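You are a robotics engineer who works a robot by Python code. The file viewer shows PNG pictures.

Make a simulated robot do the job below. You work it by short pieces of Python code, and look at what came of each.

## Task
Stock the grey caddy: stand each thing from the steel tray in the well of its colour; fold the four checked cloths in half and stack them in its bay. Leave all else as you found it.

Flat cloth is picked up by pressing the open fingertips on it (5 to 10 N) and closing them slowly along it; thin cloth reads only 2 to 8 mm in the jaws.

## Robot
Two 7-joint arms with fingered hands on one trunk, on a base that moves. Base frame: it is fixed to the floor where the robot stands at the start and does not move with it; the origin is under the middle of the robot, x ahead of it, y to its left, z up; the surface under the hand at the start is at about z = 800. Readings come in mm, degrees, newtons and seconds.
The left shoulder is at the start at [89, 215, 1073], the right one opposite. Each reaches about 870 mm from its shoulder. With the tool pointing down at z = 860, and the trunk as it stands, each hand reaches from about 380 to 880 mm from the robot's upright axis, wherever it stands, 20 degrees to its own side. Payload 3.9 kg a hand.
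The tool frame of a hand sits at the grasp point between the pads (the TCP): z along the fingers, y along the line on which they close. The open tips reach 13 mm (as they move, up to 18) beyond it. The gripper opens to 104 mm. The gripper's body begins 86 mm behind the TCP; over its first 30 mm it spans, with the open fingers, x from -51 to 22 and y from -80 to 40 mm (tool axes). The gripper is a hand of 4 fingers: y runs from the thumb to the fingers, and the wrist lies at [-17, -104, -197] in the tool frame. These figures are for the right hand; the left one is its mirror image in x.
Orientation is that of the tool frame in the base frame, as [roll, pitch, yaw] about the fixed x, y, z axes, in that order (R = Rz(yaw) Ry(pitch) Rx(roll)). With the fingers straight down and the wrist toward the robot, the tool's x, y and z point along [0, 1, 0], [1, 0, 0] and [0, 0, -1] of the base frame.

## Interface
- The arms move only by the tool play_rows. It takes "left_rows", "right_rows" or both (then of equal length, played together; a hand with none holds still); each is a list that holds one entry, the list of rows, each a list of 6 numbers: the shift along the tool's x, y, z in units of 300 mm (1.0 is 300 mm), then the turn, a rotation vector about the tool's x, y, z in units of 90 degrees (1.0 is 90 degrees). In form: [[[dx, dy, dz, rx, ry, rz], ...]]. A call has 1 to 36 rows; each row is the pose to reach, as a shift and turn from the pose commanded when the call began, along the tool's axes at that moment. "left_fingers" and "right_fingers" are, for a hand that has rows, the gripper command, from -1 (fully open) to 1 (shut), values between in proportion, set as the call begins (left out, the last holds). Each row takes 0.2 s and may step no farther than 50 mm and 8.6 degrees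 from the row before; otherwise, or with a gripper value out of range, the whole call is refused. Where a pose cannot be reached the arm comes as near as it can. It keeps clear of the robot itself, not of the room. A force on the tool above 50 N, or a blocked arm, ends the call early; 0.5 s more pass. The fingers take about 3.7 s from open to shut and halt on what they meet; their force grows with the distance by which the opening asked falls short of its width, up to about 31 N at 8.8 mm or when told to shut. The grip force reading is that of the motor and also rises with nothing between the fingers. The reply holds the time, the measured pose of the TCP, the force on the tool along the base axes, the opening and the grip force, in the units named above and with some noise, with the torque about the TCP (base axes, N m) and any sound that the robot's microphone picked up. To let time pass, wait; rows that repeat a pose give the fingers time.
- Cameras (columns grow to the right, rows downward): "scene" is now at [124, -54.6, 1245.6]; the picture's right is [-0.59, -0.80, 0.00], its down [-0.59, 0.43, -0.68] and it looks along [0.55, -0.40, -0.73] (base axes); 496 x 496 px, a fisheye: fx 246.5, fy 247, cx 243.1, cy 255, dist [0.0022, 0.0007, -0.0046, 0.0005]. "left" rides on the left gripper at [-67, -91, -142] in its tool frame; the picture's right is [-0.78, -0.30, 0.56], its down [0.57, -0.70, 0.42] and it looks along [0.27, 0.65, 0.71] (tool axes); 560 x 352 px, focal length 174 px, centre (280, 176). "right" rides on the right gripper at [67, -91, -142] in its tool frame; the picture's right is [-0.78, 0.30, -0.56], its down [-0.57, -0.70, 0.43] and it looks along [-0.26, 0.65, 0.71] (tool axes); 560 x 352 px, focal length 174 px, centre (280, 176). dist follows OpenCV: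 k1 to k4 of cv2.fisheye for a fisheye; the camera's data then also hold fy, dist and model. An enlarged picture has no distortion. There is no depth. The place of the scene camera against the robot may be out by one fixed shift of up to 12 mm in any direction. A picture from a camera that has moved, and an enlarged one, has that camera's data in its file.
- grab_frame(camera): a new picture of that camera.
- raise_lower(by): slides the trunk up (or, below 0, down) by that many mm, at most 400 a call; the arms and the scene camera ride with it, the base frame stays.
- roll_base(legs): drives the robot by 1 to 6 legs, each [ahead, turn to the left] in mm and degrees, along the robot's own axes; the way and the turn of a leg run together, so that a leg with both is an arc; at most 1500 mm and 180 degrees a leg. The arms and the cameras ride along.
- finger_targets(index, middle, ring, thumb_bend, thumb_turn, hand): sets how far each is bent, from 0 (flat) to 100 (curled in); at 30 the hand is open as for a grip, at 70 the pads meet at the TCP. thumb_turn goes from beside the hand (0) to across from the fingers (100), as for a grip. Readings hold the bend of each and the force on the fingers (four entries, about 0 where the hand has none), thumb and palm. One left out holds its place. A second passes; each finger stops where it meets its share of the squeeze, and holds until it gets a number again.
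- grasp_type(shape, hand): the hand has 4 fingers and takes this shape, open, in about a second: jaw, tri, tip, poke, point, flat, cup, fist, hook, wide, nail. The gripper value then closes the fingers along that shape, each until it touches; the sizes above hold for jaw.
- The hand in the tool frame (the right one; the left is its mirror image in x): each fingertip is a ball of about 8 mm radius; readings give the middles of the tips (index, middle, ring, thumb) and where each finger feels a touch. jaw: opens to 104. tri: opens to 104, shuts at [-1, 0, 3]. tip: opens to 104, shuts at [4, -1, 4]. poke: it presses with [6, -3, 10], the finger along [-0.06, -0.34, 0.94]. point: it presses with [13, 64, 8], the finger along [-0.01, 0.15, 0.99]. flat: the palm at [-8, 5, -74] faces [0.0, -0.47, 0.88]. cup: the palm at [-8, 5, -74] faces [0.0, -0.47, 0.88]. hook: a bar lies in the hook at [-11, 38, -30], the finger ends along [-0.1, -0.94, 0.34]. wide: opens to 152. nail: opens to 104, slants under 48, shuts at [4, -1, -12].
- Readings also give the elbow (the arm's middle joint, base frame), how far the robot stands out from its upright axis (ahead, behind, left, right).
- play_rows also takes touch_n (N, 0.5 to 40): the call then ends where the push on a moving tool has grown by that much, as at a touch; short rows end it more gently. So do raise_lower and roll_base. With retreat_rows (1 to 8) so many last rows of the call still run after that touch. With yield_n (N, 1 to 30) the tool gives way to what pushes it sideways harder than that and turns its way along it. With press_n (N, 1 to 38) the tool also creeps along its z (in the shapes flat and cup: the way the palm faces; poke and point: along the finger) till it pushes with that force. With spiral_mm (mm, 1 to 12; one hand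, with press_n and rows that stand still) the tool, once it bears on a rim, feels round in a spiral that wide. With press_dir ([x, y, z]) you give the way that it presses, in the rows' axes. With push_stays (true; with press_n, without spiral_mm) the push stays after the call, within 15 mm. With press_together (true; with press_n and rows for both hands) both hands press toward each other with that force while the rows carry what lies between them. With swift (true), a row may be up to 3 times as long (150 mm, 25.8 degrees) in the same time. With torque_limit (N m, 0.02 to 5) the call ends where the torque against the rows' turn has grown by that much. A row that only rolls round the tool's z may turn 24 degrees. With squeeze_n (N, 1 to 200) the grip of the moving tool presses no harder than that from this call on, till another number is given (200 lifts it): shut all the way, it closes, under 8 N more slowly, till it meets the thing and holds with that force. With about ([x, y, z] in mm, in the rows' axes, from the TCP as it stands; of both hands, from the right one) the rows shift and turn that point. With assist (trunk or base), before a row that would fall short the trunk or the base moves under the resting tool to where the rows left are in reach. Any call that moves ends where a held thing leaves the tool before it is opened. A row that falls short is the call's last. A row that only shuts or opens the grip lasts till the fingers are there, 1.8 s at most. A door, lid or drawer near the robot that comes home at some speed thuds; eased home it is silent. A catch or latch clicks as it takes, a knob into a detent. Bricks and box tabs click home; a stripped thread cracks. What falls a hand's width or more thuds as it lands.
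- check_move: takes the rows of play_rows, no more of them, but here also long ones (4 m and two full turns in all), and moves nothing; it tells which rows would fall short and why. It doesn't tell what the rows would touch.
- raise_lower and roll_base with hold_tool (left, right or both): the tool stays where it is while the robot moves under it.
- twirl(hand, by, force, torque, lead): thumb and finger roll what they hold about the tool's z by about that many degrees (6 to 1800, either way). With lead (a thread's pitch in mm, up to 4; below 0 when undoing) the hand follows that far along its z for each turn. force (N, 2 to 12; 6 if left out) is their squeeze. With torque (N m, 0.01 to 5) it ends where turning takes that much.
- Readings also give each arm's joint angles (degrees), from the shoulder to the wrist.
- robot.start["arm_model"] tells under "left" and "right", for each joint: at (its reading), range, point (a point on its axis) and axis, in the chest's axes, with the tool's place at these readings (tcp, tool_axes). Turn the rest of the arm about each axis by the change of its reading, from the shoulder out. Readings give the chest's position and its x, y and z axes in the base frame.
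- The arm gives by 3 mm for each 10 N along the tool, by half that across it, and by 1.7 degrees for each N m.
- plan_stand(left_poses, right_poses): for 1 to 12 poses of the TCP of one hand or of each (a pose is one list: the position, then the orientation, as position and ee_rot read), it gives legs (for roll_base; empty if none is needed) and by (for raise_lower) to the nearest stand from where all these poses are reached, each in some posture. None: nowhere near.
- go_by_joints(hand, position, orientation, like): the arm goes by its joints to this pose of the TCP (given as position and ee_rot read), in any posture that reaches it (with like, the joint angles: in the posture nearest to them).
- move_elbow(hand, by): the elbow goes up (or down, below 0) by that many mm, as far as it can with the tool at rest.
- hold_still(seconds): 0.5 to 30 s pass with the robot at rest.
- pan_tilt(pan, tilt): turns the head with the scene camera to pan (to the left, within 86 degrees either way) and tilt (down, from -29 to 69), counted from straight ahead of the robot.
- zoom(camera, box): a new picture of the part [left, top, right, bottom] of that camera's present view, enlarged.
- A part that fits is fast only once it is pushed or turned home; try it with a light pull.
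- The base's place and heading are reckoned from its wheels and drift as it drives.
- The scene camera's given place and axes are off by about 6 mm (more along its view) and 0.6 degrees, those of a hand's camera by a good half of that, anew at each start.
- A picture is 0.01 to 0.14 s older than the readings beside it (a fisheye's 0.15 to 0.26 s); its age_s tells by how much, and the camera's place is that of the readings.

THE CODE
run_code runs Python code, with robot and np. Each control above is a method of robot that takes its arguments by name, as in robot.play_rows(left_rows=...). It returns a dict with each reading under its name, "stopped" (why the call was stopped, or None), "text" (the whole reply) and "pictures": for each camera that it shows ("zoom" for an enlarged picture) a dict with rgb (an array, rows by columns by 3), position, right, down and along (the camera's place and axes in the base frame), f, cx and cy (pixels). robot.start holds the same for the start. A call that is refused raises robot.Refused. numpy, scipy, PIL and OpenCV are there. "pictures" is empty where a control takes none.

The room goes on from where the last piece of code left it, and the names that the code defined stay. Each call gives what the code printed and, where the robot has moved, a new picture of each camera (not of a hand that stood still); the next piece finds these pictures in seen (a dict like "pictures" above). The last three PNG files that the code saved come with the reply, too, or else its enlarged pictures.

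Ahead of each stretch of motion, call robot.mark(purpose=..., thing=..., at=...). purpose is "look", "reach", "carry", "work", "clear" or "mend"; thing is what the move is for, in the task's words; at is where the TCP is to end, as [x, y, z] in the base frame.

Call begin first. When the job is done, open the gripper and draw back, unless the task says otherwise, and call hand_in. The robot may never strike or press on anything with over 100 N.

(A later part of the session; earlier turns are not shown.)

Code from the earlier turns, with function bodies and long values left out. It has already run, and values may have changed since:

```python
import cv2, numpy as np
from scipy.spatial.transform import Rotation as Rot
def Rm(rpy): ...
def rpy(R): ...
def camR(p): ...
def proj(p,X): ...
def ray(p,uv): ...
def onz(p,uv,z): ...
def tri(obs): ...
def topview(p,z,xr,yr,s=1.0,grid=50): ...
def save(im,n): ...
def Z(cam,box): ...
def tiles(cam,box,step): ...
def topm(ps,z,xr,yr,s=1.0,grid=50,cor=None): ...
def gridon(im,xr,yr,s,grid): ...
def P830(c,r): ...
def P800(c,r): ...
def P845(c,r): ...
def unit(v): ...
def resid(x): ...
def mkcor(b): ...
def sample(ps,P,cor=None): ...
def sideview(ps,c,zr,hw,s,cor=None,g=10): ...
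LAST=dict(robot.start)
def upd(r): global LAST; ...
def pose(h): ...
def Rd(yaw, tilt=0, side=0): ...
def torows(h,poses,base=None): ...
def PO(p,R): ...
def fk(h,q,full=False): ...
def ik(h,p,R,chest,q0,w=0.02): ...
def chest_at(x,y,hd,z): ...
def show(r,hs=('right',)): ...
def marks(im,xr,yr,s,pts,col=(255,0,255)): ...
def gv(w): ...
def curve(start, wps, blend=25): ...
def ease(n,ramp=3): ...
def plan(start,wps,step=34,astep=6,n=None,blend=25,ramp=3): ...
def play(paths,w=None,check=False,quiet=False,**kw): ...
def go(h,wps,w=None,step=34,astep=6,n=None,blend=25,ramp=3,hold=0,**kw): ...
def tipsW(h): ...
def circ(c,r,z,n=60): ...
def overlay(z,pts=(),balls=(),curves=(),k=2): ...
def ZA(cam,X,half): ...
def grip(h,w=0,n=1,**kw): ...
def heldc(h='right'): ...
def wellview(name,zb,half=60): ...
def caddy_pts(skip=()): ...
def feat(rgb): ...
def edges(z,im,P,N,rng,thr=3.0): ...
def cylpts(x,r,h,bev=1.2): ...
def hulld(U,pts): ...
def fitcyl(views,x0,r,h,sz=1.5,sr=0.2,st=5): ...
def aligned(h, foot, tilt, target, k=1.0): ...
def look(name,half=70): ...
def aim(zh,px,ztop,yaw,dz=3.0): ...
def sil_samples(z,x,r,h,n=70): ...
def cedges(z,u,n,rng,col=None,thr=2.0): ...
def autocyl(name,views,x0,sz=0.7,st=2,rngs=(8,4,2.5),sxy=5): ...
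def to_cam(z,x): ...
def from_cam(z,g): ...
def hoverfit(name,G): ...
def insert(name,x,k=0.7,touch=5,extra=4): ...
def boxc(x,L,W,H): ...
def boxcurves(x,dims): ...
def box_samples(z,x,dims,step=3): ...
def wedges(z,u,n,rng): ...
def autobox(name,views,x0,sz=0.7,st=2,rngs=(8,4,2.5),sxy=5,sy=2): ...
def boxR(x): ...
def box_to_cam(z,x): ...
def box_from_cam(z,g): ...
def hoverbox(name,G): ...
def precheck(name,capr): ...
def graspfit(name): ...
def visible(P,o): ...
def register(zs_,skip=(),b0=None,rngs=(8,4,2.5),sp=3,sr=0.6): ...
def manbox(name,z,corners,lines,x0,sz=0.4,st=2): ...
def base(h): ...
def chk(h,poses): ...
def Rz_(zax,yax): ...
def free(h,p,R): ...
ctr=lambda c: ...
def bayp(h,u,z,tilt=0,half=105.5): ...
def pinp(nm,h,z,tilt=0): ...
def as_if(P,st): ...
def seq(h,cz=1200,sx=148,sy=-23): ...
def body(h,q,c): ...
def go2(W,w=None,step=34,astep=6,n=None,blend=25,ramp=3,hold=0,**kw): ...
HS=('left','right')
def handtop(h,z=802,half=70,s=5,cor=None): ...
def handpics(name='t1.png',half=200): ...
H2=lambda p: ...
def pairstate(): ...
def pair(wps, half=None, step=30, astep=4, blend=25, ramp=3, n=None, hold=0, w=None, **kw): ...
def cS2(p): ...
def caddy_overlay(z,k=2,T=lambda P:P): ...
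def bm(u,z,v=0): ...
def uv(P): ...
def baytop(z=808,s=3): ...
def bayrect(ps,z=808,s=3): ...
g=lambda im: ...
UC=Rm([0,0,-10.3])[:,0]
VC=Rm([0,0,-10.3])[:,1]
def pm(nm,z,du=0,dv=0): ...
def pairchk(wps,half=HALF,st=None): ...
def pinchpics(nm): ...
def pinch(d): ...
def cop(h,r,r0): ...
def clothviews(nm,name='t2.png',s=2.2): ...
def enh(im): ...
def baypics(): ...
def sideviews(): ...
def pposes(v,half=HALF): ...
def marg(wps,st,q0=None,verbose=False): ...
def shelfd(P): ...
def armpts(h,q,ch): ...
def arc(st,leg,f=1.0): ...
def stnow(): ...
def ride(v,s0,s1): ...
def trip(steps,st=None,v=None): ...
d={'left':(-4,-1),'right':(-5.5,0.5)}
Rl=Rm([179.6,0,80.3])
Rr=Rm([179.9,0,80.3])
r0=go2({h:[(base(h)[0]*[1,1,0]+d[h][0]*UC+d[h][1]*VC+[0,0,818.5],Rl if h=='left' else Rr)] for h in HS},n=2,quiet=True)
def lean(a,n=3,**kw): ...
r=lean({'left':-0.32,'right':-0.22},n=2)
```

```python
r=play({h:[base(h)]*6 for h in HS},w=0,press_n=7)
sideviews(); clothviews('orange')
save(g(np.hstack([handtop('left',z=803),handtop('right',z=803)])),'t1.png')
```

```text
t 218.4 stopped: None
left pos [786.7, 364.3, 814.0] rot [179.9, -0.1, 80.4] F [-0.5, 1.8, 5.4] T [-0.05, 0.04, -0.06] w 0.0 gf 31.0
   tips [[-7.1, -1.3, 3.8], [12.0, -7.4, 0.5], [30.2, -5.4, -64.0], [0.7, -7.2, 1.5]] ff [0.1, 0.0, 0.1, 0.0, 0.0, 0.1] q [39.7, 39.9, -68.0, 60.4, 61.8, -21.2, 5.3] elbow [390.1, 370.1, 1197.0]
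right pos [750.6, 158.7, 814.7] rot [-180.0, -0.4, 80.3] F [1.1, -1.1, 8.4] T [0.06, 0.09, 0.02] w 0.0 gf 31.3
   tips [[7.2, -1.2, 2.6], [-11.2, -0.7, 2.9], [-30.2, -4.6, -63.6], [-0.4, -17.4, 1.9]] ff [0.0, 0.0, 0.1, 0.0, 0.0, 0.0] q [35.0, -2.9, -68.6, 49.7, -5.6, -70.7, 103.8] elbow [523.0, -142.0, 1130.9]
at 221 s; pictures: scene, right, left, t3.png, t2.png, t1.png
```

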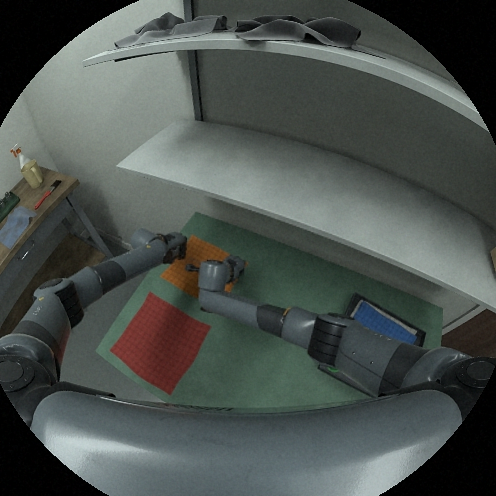

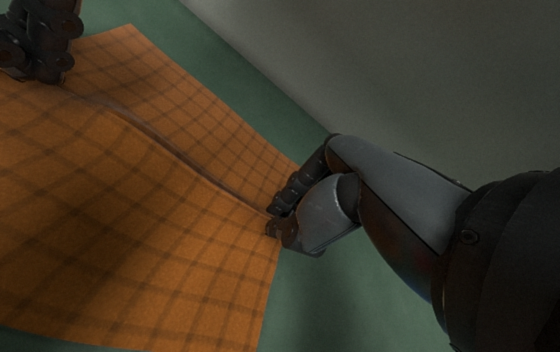

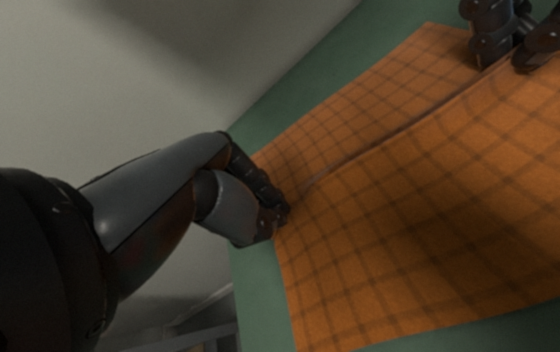

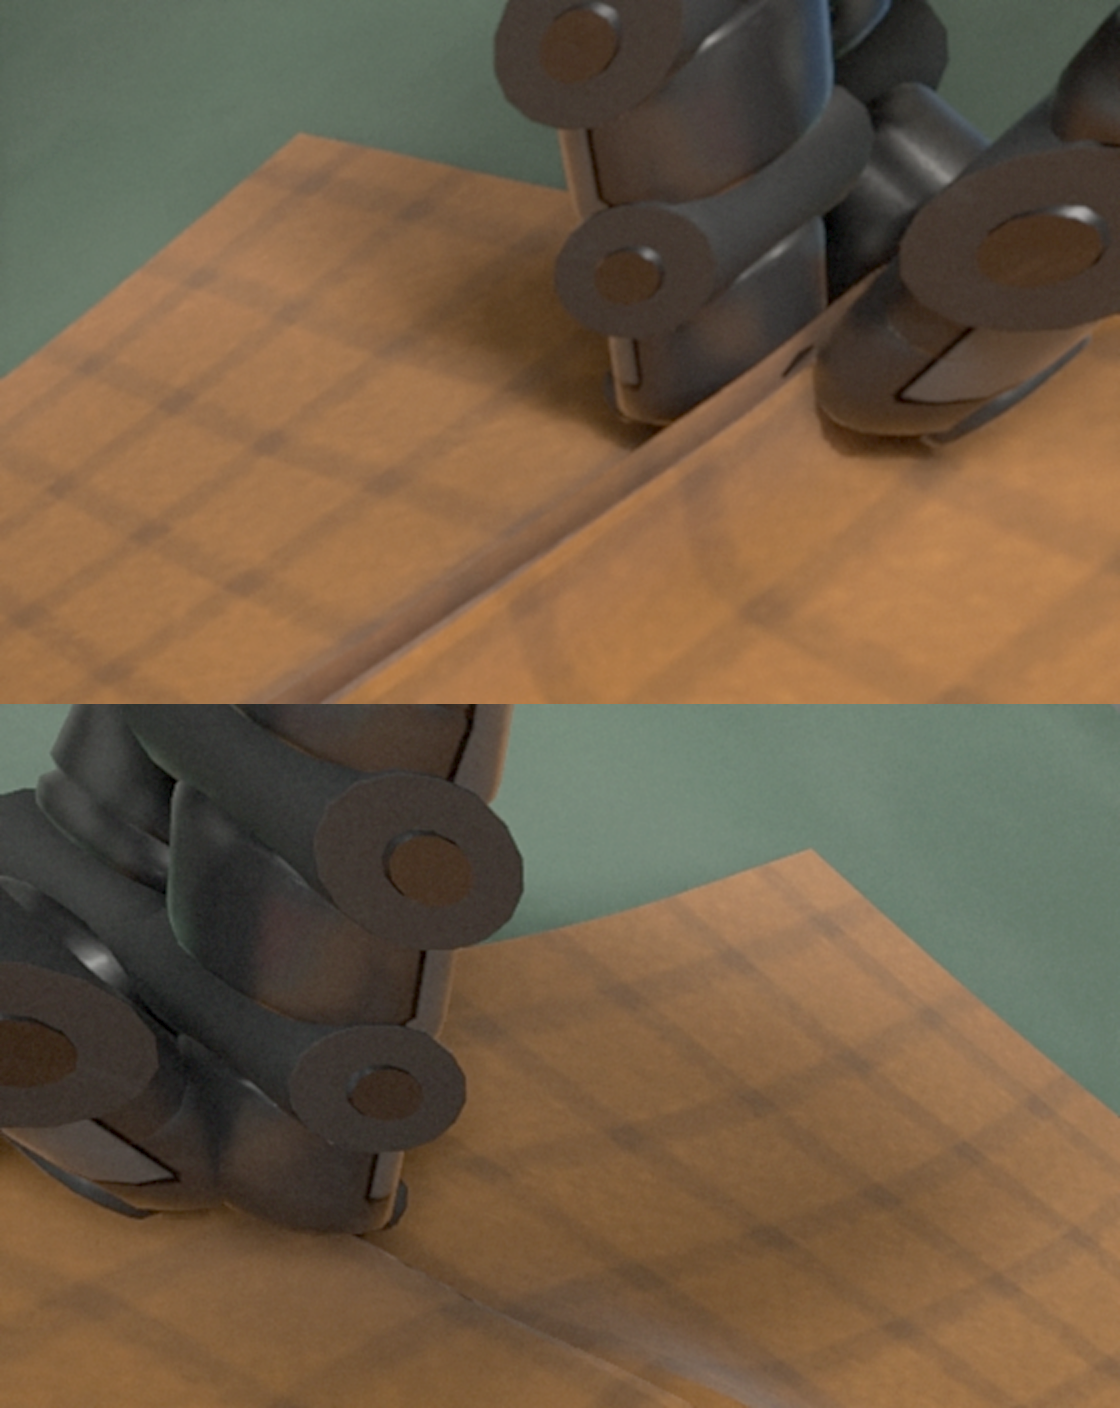

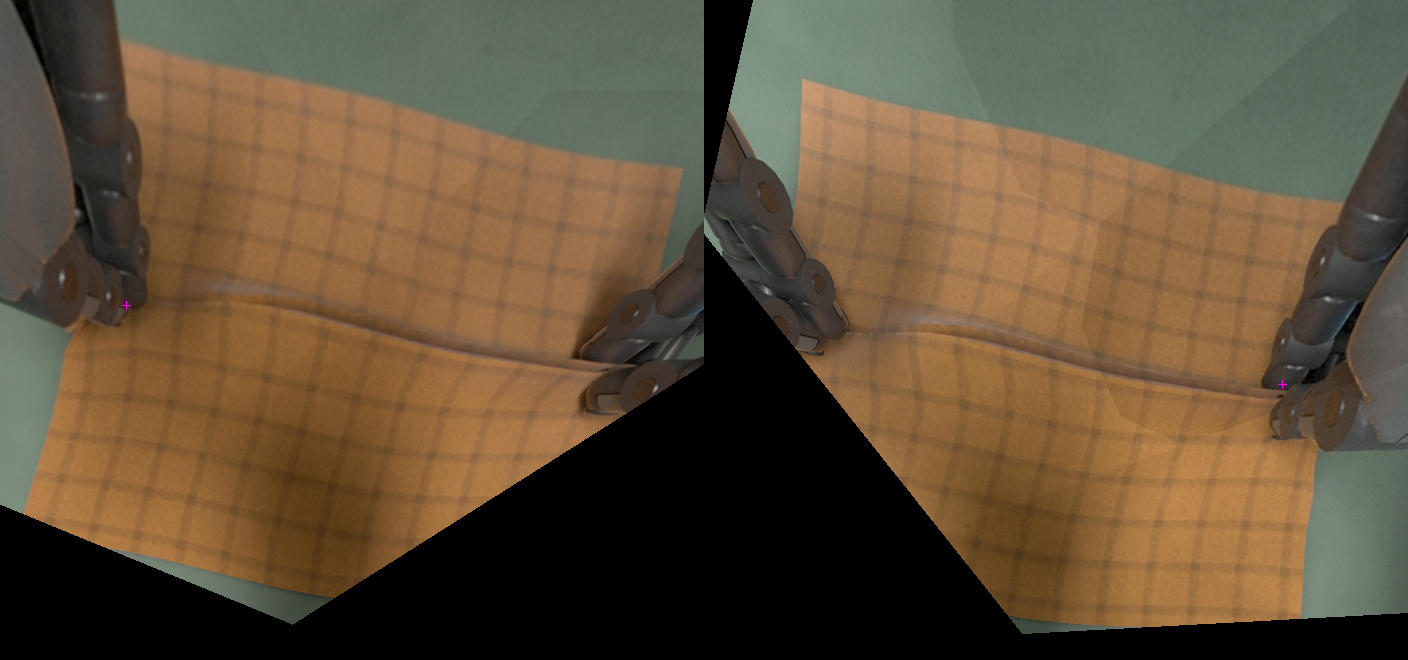

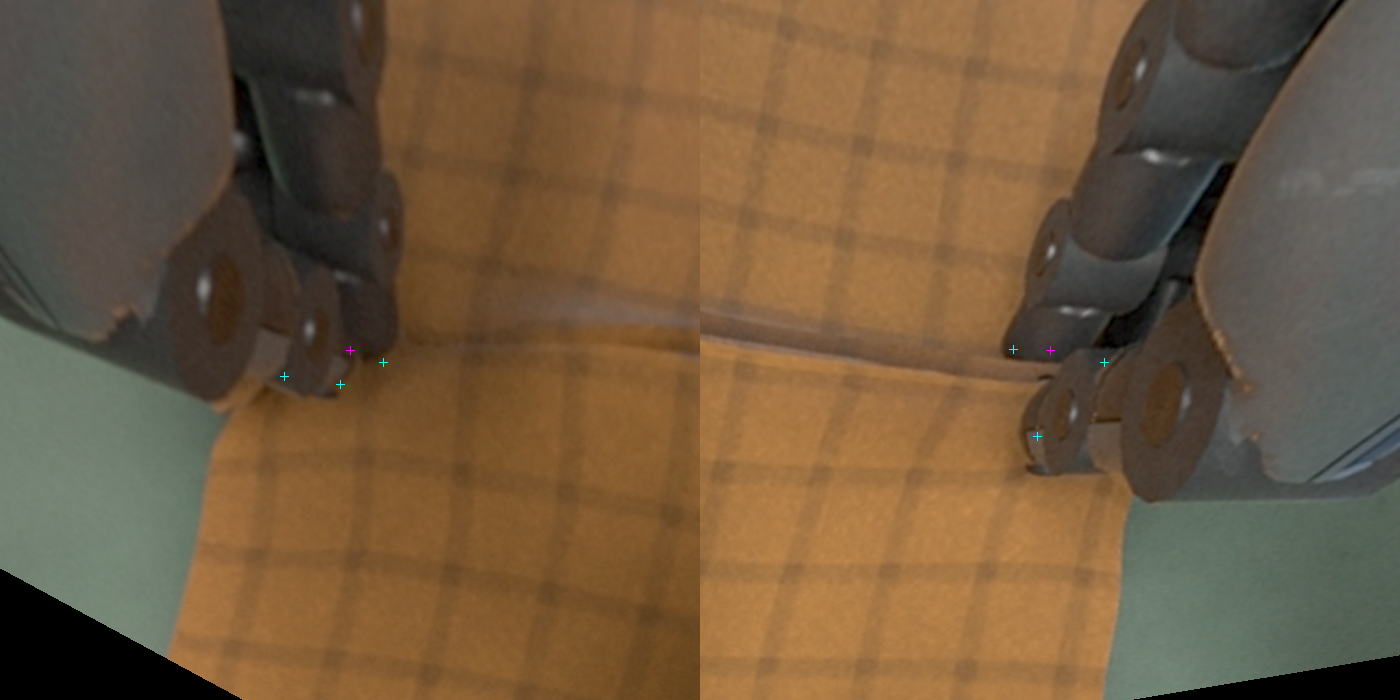

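```python
p=pose('left')[0]
z1=ZA('left',[p[0],p[1],808],50); z2=ZA('right',[p[0],p[1],808],50)
save(g(np.vstack([z1['rgb'],z2['rgb']])),'t1.png')
z3=ZA('scene',[p[0],p[1],808],42); save(g(z3['rgb']),'t2.png')
print({k:v for k,v in LAST.items() if k.startswith('left')})
```

```text
{'left_position': [786.7, 364.3, 814.0], 'left_ee_rot': [179.9, -0.1, 80.4], 'left_ft_force': [-0.5, 1.8, 5.4], 'left_ft_torque': [-0.05, 0.04, -0.06], 'left_grip_width': 0.0, 'left_finger_force': 31.0, 'left_shape': 'tri', 'left_bend': [71.0, 74.0, 100.0, 67.0, 100.0], 'left_finger forces': [0.1, 0.0, 0.1, 0.0, 0.0, 0.1], 'left_fingertips': [[-7.1, -1.3, 3.8], [12.0, -7.4, 0.5], [30.2, -5.4, -64.0], [0.7, -7.2, 1.5]], 'left_joint angles': [39.7, 39.9, -68.0, 60.4, 61.8, -21.2, 5.3], 'left_elbow': [390.1, 370.1, 1197.0], 'left_mean force': [-1.26, 0.78, 6.46], "left joints allow a turn about the tool's z of": [0.0, 0.0], 'left_touch': [None, None, None, [-4.0, -32.1, 11.7]]}
at 223 s; pictures: t1.png, t2.png
```

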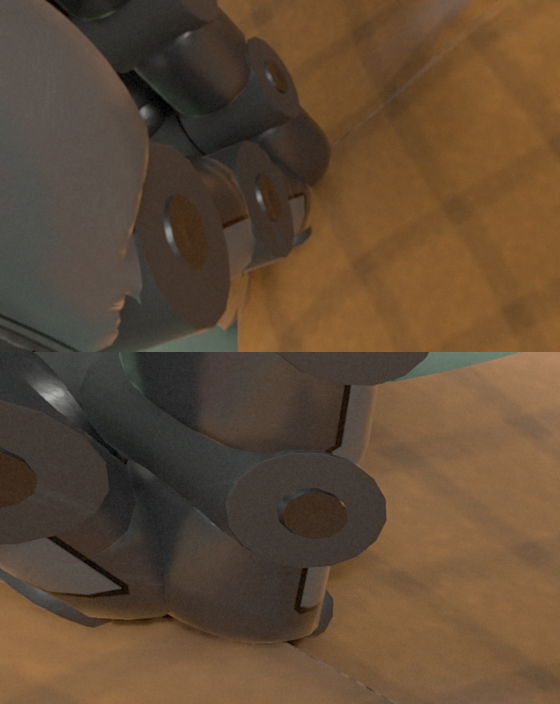

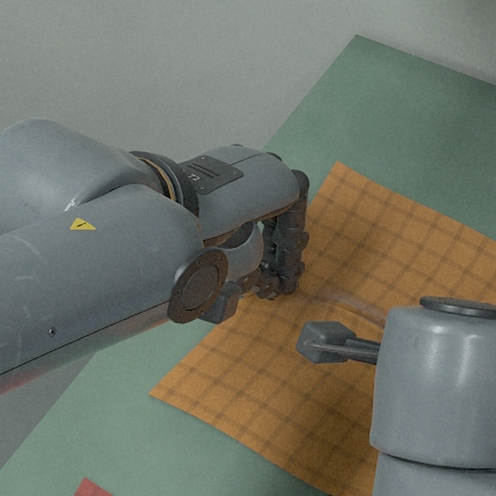

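```python
p,R=base('left')
robot.mark(purpose='mend',thing='orange checked cloth',at=[float(p[0]),float(p[1]),818.0])
r=play({'left':[(p+[0,0,10],R),(p+[0,0,17],R),(p+[0,0,18],R)]},w=36)
sideviews(); clothviews('orange')
save(g(np.hstack([handtop('left',z=803),handtop('right',z=803)])),'t1.png')
```

```text
t 225.1 stopped: None
left pos [786.7, 364.0, 828.1] rot [-180.0, 0.0, 80.4] F [-0.2, 0.3, 0.0] T [-0.03, -0.04, -0.02] w 34.4 gf 0.0
   tips [[-8.2, 25.4, 3.0], [10.4, 26.1, 3.8], [30.0, -6.8, -53.2], [-0.3, -27.2, 2.6]] ff [0.0, 0.1, 0.1, 0.1, 0.1, 0.0] q [39.3, 42.2, -66.9, 64.4, 59.8, -23.0, 7.7] elbow [384.1, 379.1, 1201.8]
at 228 s; pictures: scene, left, t3.png, t2.png, t1.png
```

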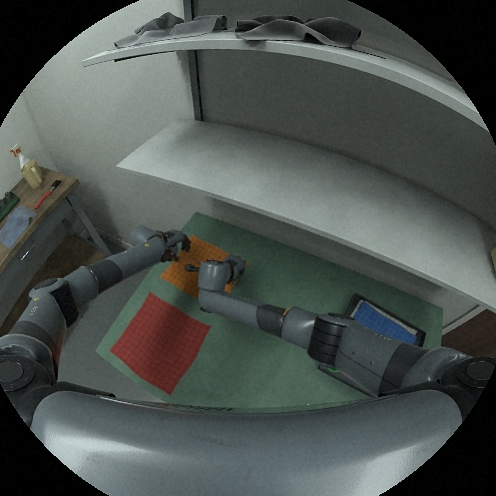

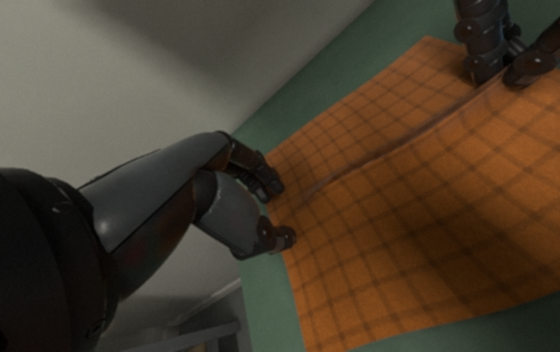

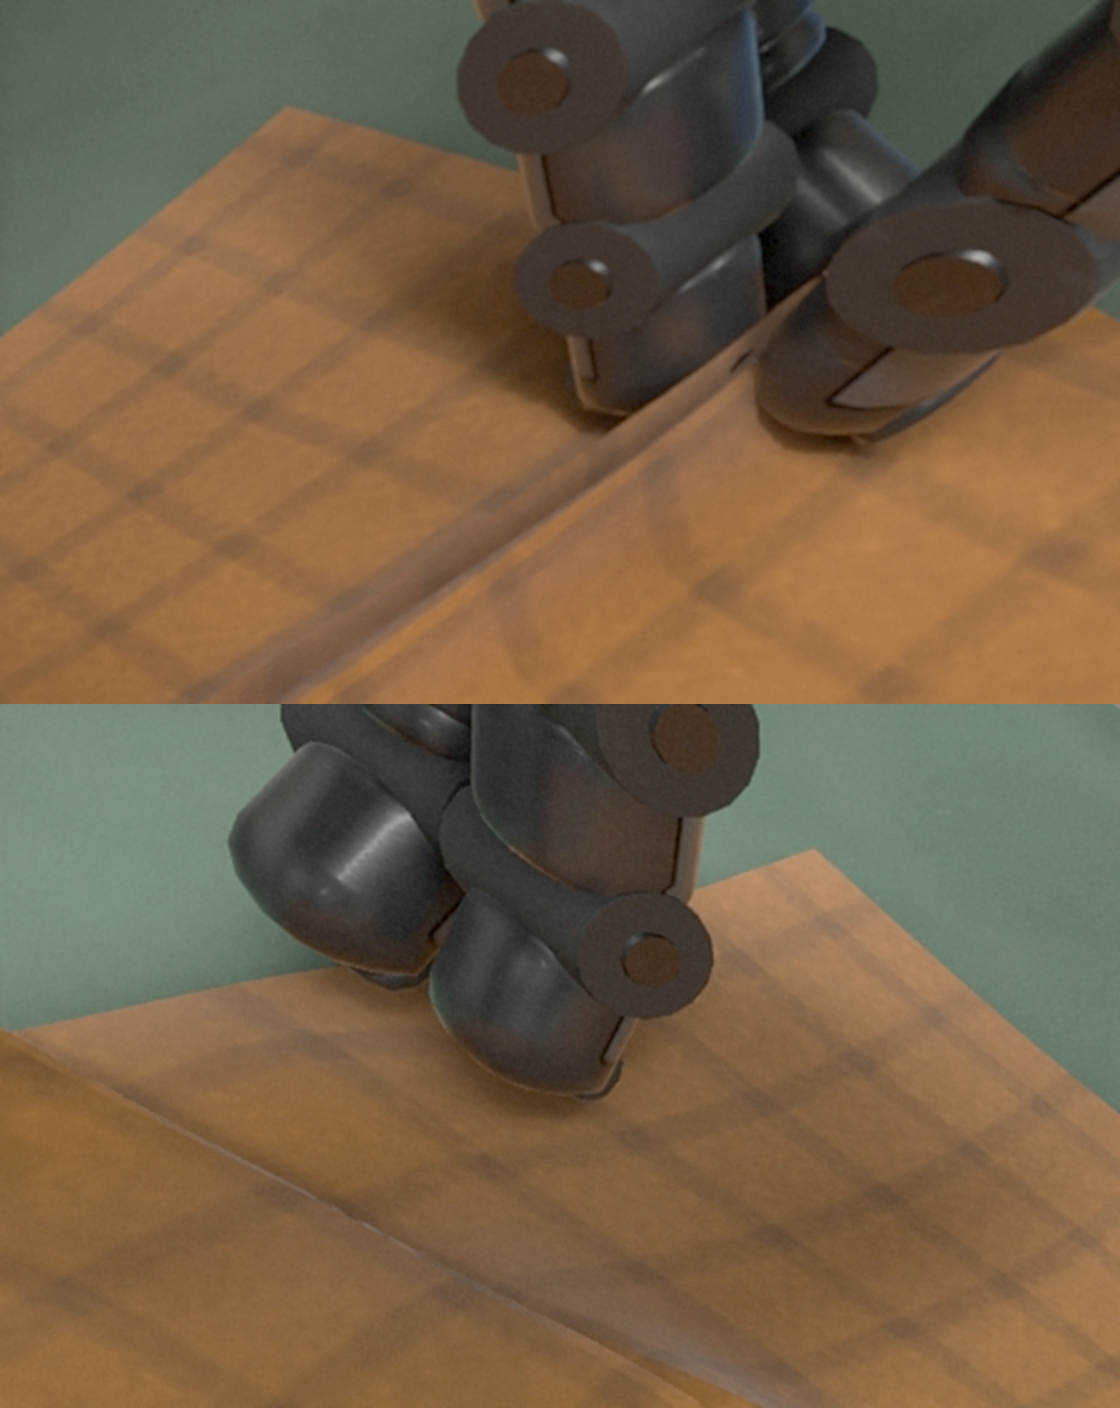

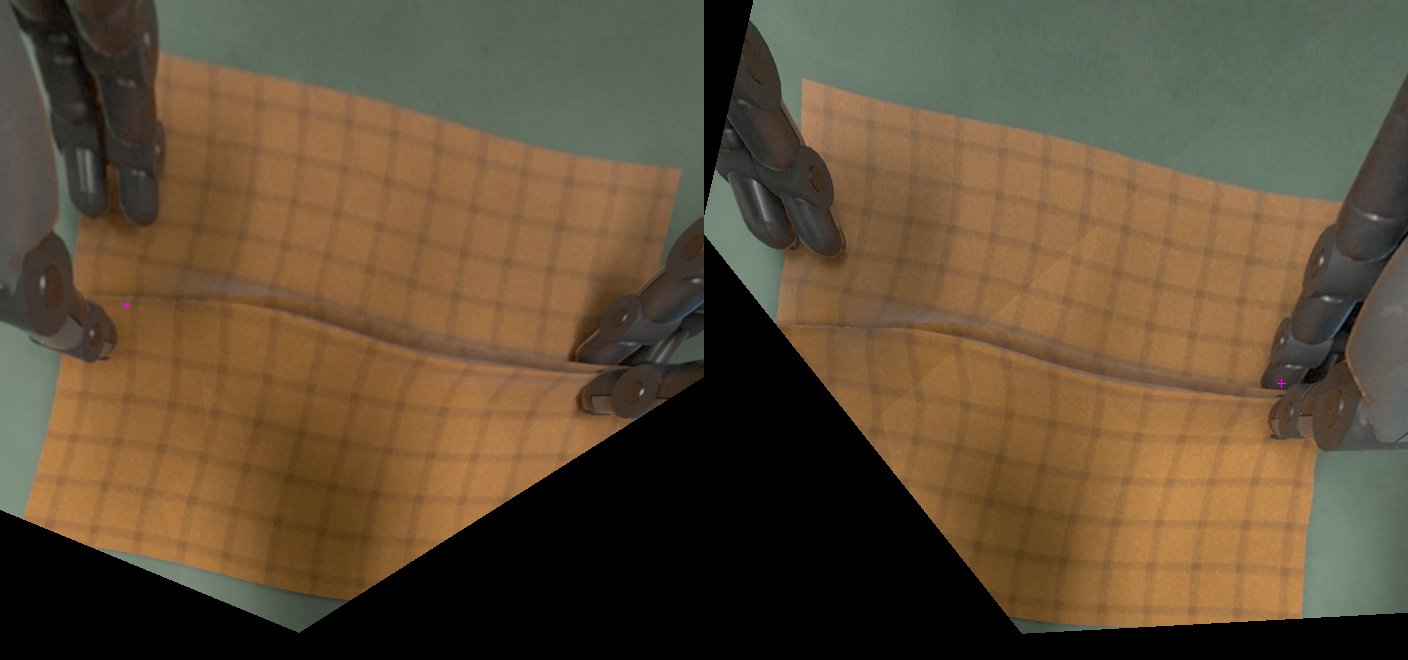

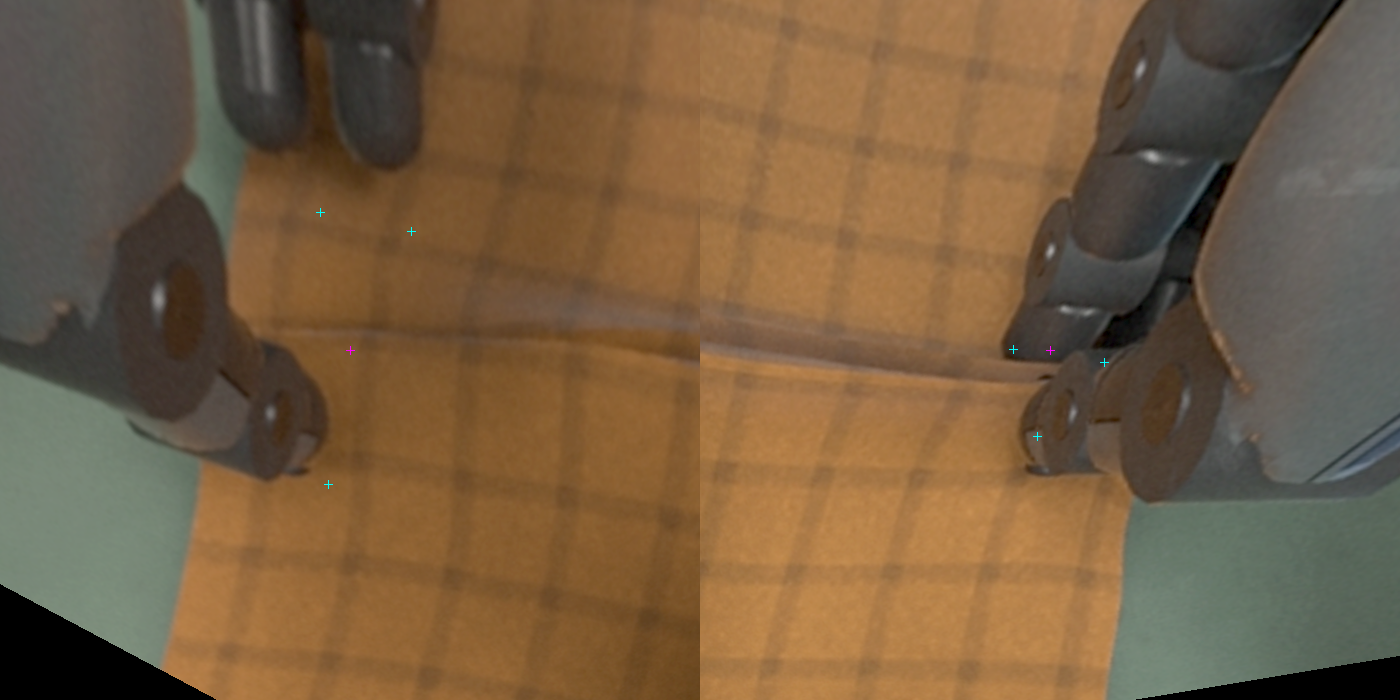

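```python
p=pose('left')[0]
xr,yr=(p[0]-160,p[0]+140),(p[1]-120,p[1]+70)
ps=tiles('left',[230,100,420,352],130); T=tipsW('left')
a=marks(topm(ps,803,xr,yr,3.2,grid=0),xr,yr,3.2,[T[0],T[1],T[3],p])
p2=pose('right')[0]; xr2,yr2=(p2[0]-160,p2[0]+140),(p2[1]-70,p2[1]+120)
ps=tiles('right',[140,100,330,352],130); T=tipsW('right')
b=marks(topm(ps,803,xr2,yr2,3.2,grid=0),xr2,yr2,3.2,[T[0],T[1],T[3],p2])
im=np.hstack([a,b]); lab=cv2.cvtColor(im,cv2.COLOR_RGB2LAB); lab[...,0]=cv2.createCLAHE(3,(6,6)).apply(lab[...,0])
save(cv2.cvtColor(lab,cv2.COLOR_LAB2RGB),'t1.png')
```

```text
at 231 s; pictures: t1.png
```

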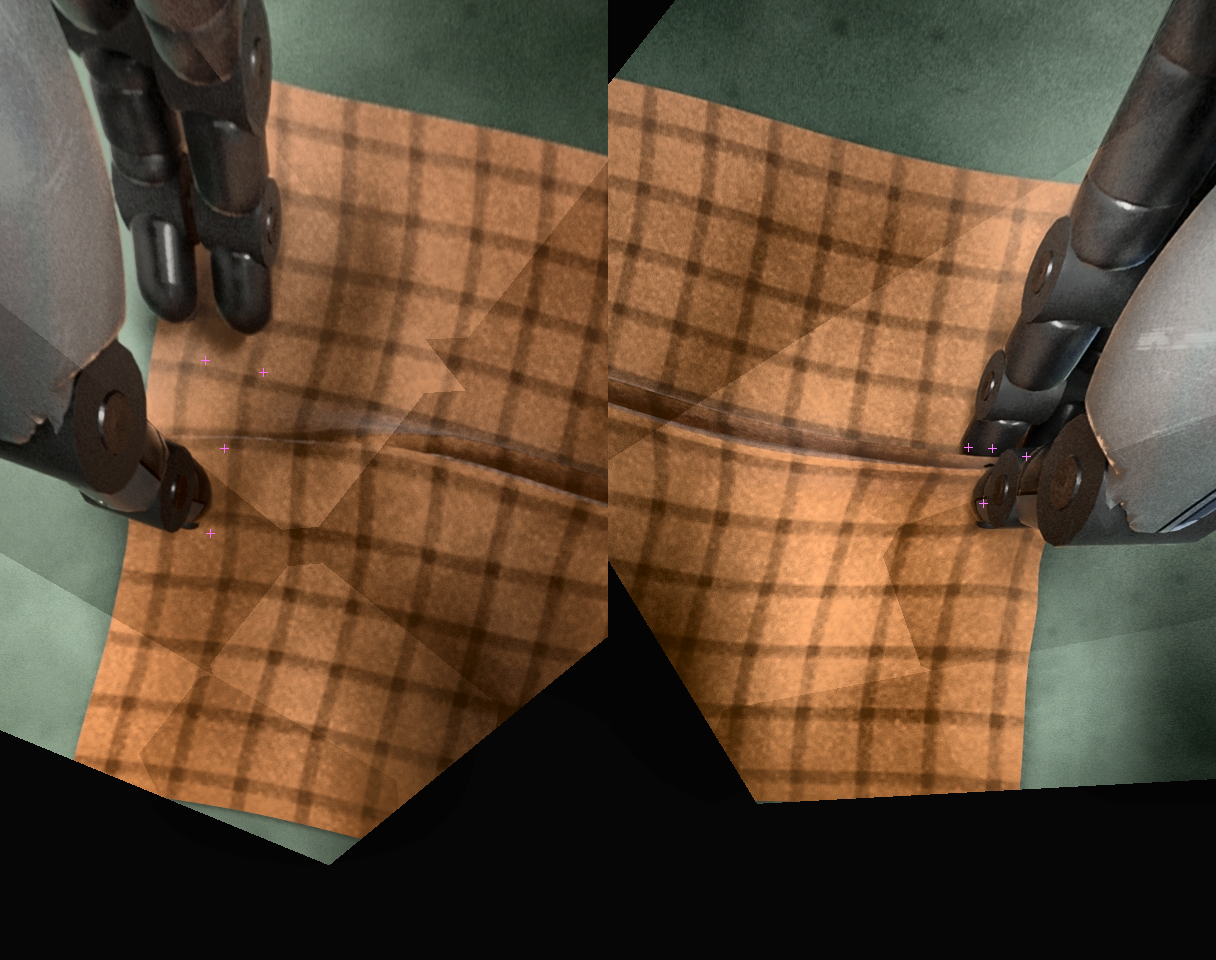

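```python
def clahe(im,c=3):
    lab=cv2.cvtColor(im,cv2.COLOR_RGB2LAB); lab[...,0]=cv2.createCLAHE(c,(5,5)).apply(lab[...,0]); return cv2.cvtColor(lab,cv2.COLOR_LAB2RGB)
xr,yr=(720,850),(280,400); ims=[]; ZZ={}
for h,hf in (('left',95),('right',95)):
    ZZ[h]=ZA(h,[782,340,805],hf)
    ims.append(clahe(topm([ZZ[h]],803,xr,yr,6,grid=0)))
    print(h,ZZ[h]['position'])
save(np.hstack(ims),'t1.png')
save(clahe(np.vstack([cv2.resize(ZZ[h]['rgb'],None,fx=1.8,fy=1.8,interpolation=cv2.INTER_CUBIC) for h in HS])),'t2.png')
```

```text
left [686.6 311.2 970.3]
right [671.9 239.6 957.4]
at 232 s; pictures: t1.png, t2.png
```

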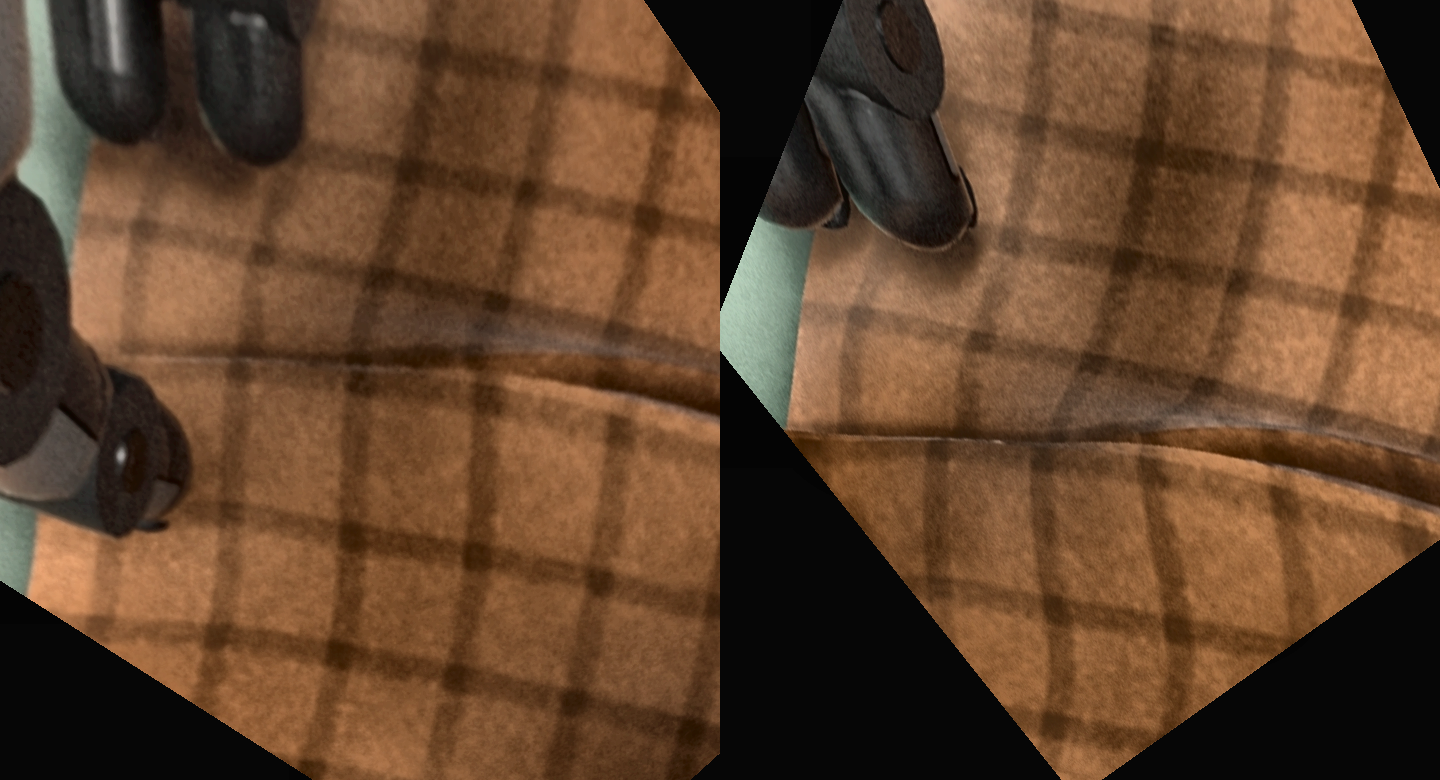

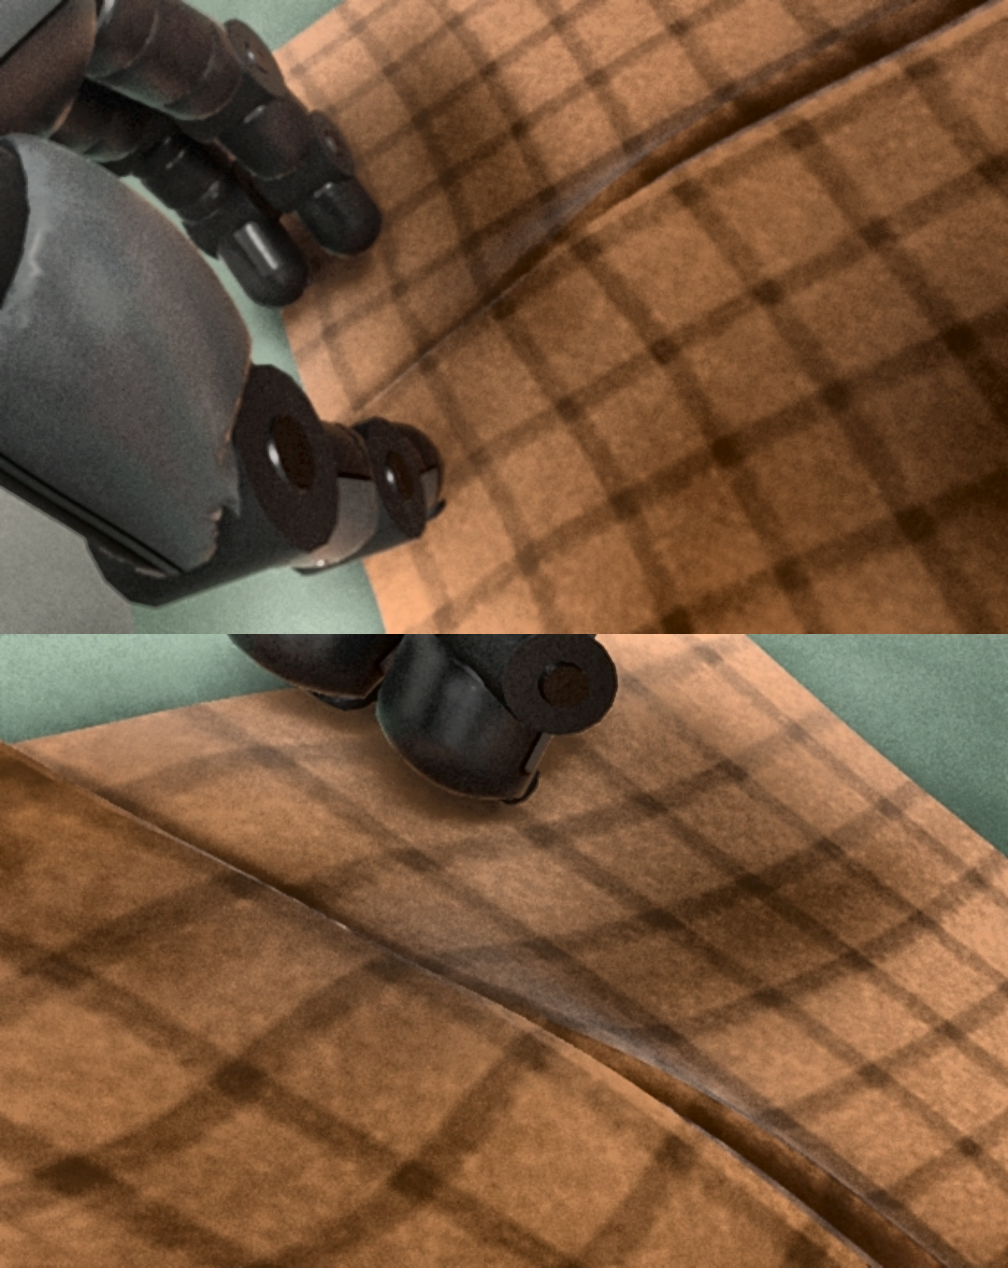

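```python
p,R=base('left'); Rl=Rm([179.65,0,80.3])
ra=play({'left':[(p*[1,1,0]+[0,0,822],Rl),(p*[1,1,0]+[0,0,817.5],Rl)]},quiet=True)
r0l=ra
r=play({'left':[base('left')]*3},press_n=2); print(cop('left',r,r0l))
r=play({'left':[base('left')]*4},w=70,press_n=2); print(cop('left',r,r0l))
def leftview(name='t1.png'):
    p=pose('left')[0]; xr,yr=(p[0]-70,p[0]+70),(p[1]-85,p[1]+35); ims=[]
    for h in HS:
        ims.append(clahe(topm([ZA(h,[p[0],p[1]-24,805],105)],803,xr,yr,5.5,grid=0),2))
    T=tipsW('left'); marks(ims[0],xr,yr,5.5,[T[0],T[1],T[3],p]); save(np.hstack(ims),name)
leftview(); clothviews('orange')
```

```text
t 233.7 stopped: None
left pos [787.2, 363.3, 815.9] rot [179.3, 0.1, 80.4] F [0.0, 0.8, 2.2] T [-0.02, 0.06, -0.03] w 35.2 gf 0.0
   tips [[-8.2, 25.4, 3.0], [10.4, 26.1, 3.8], [30.0, -6.8, -53.2], [-0.3, -27.2, 2.6]] ff [0.0, 0.1, 0.1, 0.1, 0.1, 0.0] q [39.2, 40.2, -67.4, 61.2, 61.6, -20.9, 5.3] elbow [387.9, 371.1, 1196.0]
(2.3, -31.5, 5.6)
t 235.5 stopped: None
left pos [787.2, 363.4, 814.7] rot [179.3, 0.2, 80.4] F [0.3, -0.4, 1.3] T [-0.06, -0.02, -0.02] w 31.2 gf 2.0
   tips [[-9.4, 18.7, 3.0], [10.4, 25.4, 2.4], [29.9, -7.4, -61.9], [-1.1, -19.2, 1.1]] ff [0.0, 0.1, 0.0, 0.0, 0.0, 0.0] q [39.3, 40.0, -67.5, 60.8, 62.1, -20.7, 4.9] elbow [387.9, 371.1, 1196.0]
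(1.4, 5.6, 0.2)
at 236 s; pictures: scene, left, t1.png, t2.png
```

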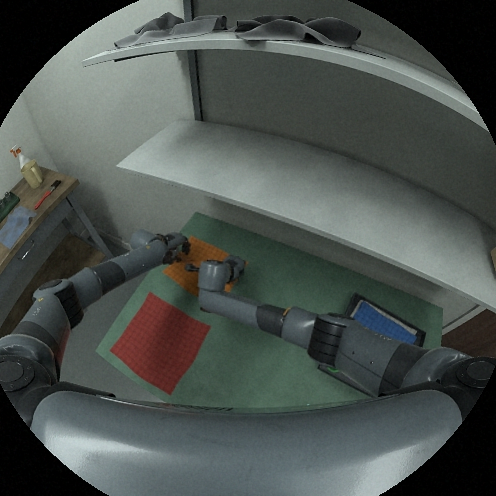

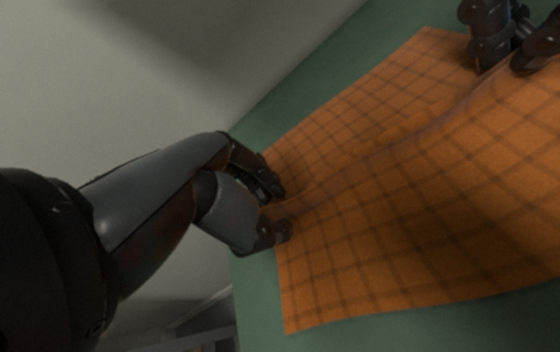

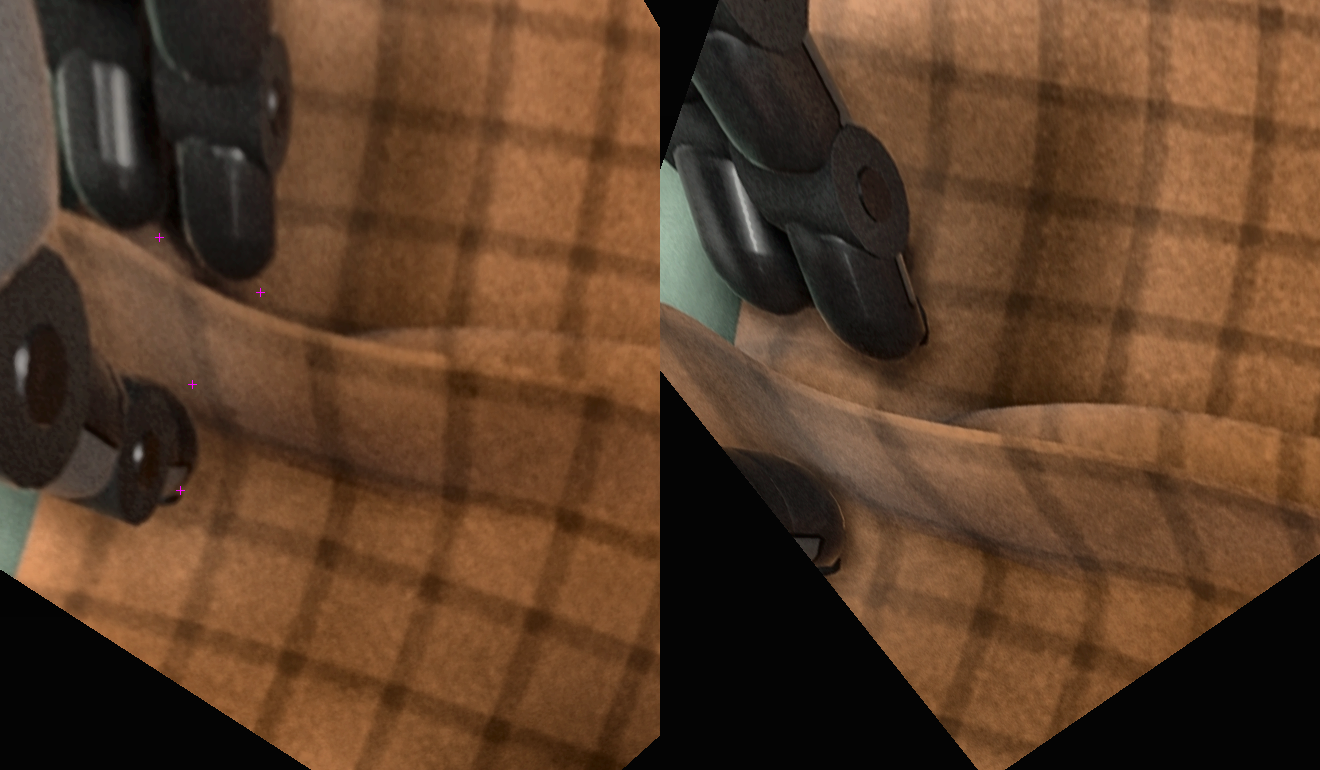

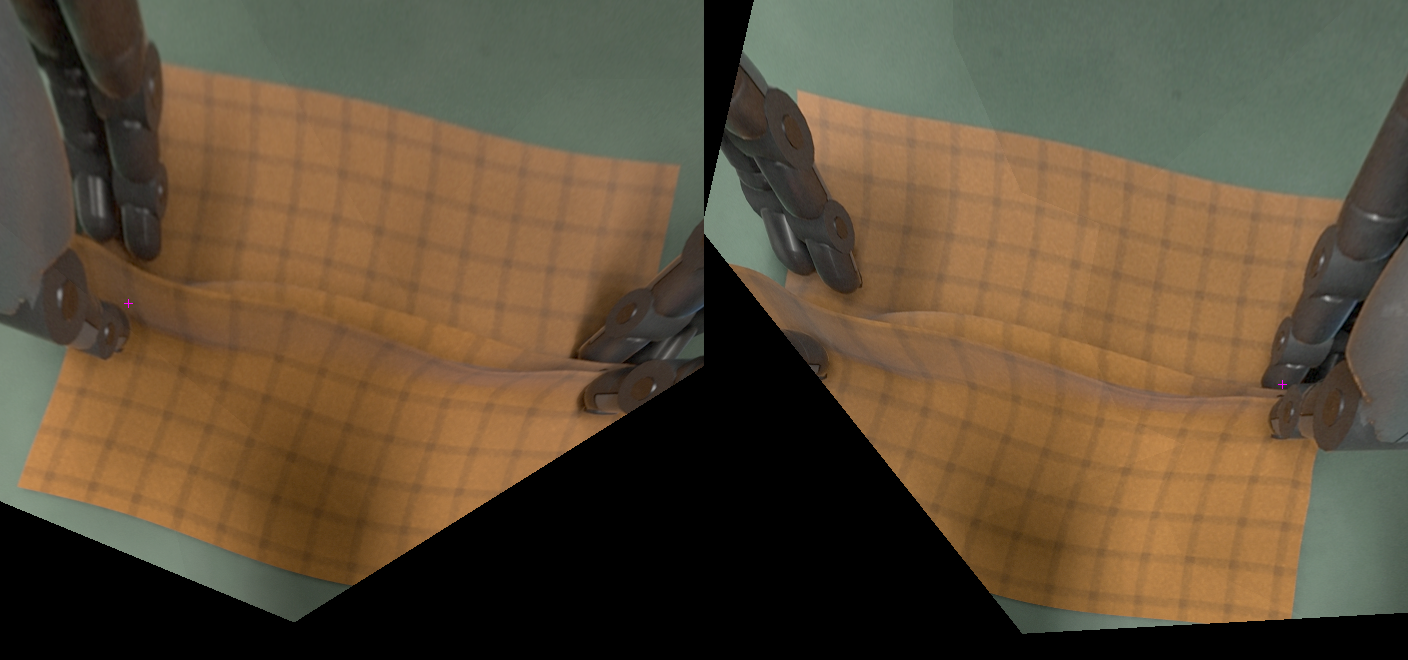

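```python
print(r['text'][:2500])
rr=robot.grab_frame(camera='left'); print({k:v for k,v in rr.items() if k.startswith('left') })
p=pose('left')[0]
xr,yr=(p[0]-130,p[0]+140),(p[1]-120,p[1]+70)
ps=tiles('left',[230,100,420,352],130); T=tipsW('left')
a=marks(topm(ps,803,xr,yr,3.2,grid=0),xr,yr,3.2,[T[0],T[1],T[3],p])
ps=tiles('right',[0,0,200,200],130)
b=topm(ps,803,xr,yr,3.2,grid=0)
save(clahe(np.hstack([a,b])),'t1.png')
z3=ZA('scene',[p[0],p[1]-30,808],42); save(g(z3['rgb']),'t2.png')
sideviews()
```

```text
time_s: 235.5
left_position: [787.2, 363.4, 814.7]
left_ee_rot: [179.3, 0.2, 80.4]
left_ft_force: [0.3, -0.4, 1.3]
left_mean force: [-0.03, 0.21, 1.25]
left_ft_torque: [-0.06, -0.02, -0.02]
left_grip_width: 31.2
left_finger_force: 2.0
left_shape: tri
left_bend: [62.0, 58.0, 100.0, 59.0, 100.0]
left_finger forces: [0.0, 0.1, 0.0, 0.0, 0.0, 0.0]
left_fingertips: [[-9.4, 18.7, 3.0], [10.4, 25.4, 2.4], [29.9, -7.4, -61.9], [-1.1, -19.2, 1.1]]
left_joint angles: [39.3, 40.0, -67.5, 60.8, 62.1, -20.7, 4.9]
left_elbow: [387.9, 371.1, 1196.0]
right_position: [750.6, 158.8, 814.6]
right_ee_rot: [-180.0, -0.3, 80.3]
right_ft_force: [0.8, -1.5, 9.4]
right_mean force: [0.83, -1.7, 9.37]
right_ft_torque: [0.05, 0.06, 0.03]
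right_grip_width: 0.0
right_finger_force: 31.6
right_shape: tri
right_bend: [71.0, 72.0, 100.0, 62.0, 100.0]
right_finger forces: [0.0, 0.0, 0.0, 0.1, 0.2, 0.0]
right_fingertips: [[7.2, -1.2, 2.6], [-11.2, -0.7, 2.9], [-29.6, -5.3, -65.1], [-0.4, -17.4, 1.9]]
right_joint angles: [35.0, -3.0, -68.6, 49.7, -5.6, -70.8, 103.8]
right_elbow: [523.0, -142.0, 1130.9]
left joints allow a turn about the tool's z of: [0.0, 0.0]
trunk travel left (down, up): [-817.0, 123.0]
robot x, y, heading: [245.0, -55.0, 17.5]
stands out: [710.0, 240.0, 430.0, 290.0]
chest position: [242.2, -59.5, 1363.9]
chest axes: [[0.9536, 0.301, 0.0012], [-0.301, 0.9536, 0.0002], [-0.0011, -0.0006, 1.0]]
head pan, tilt: [0.1, 56.1]
{}
at 236 s; pictures: t1.png, t2.png, t3.png
```

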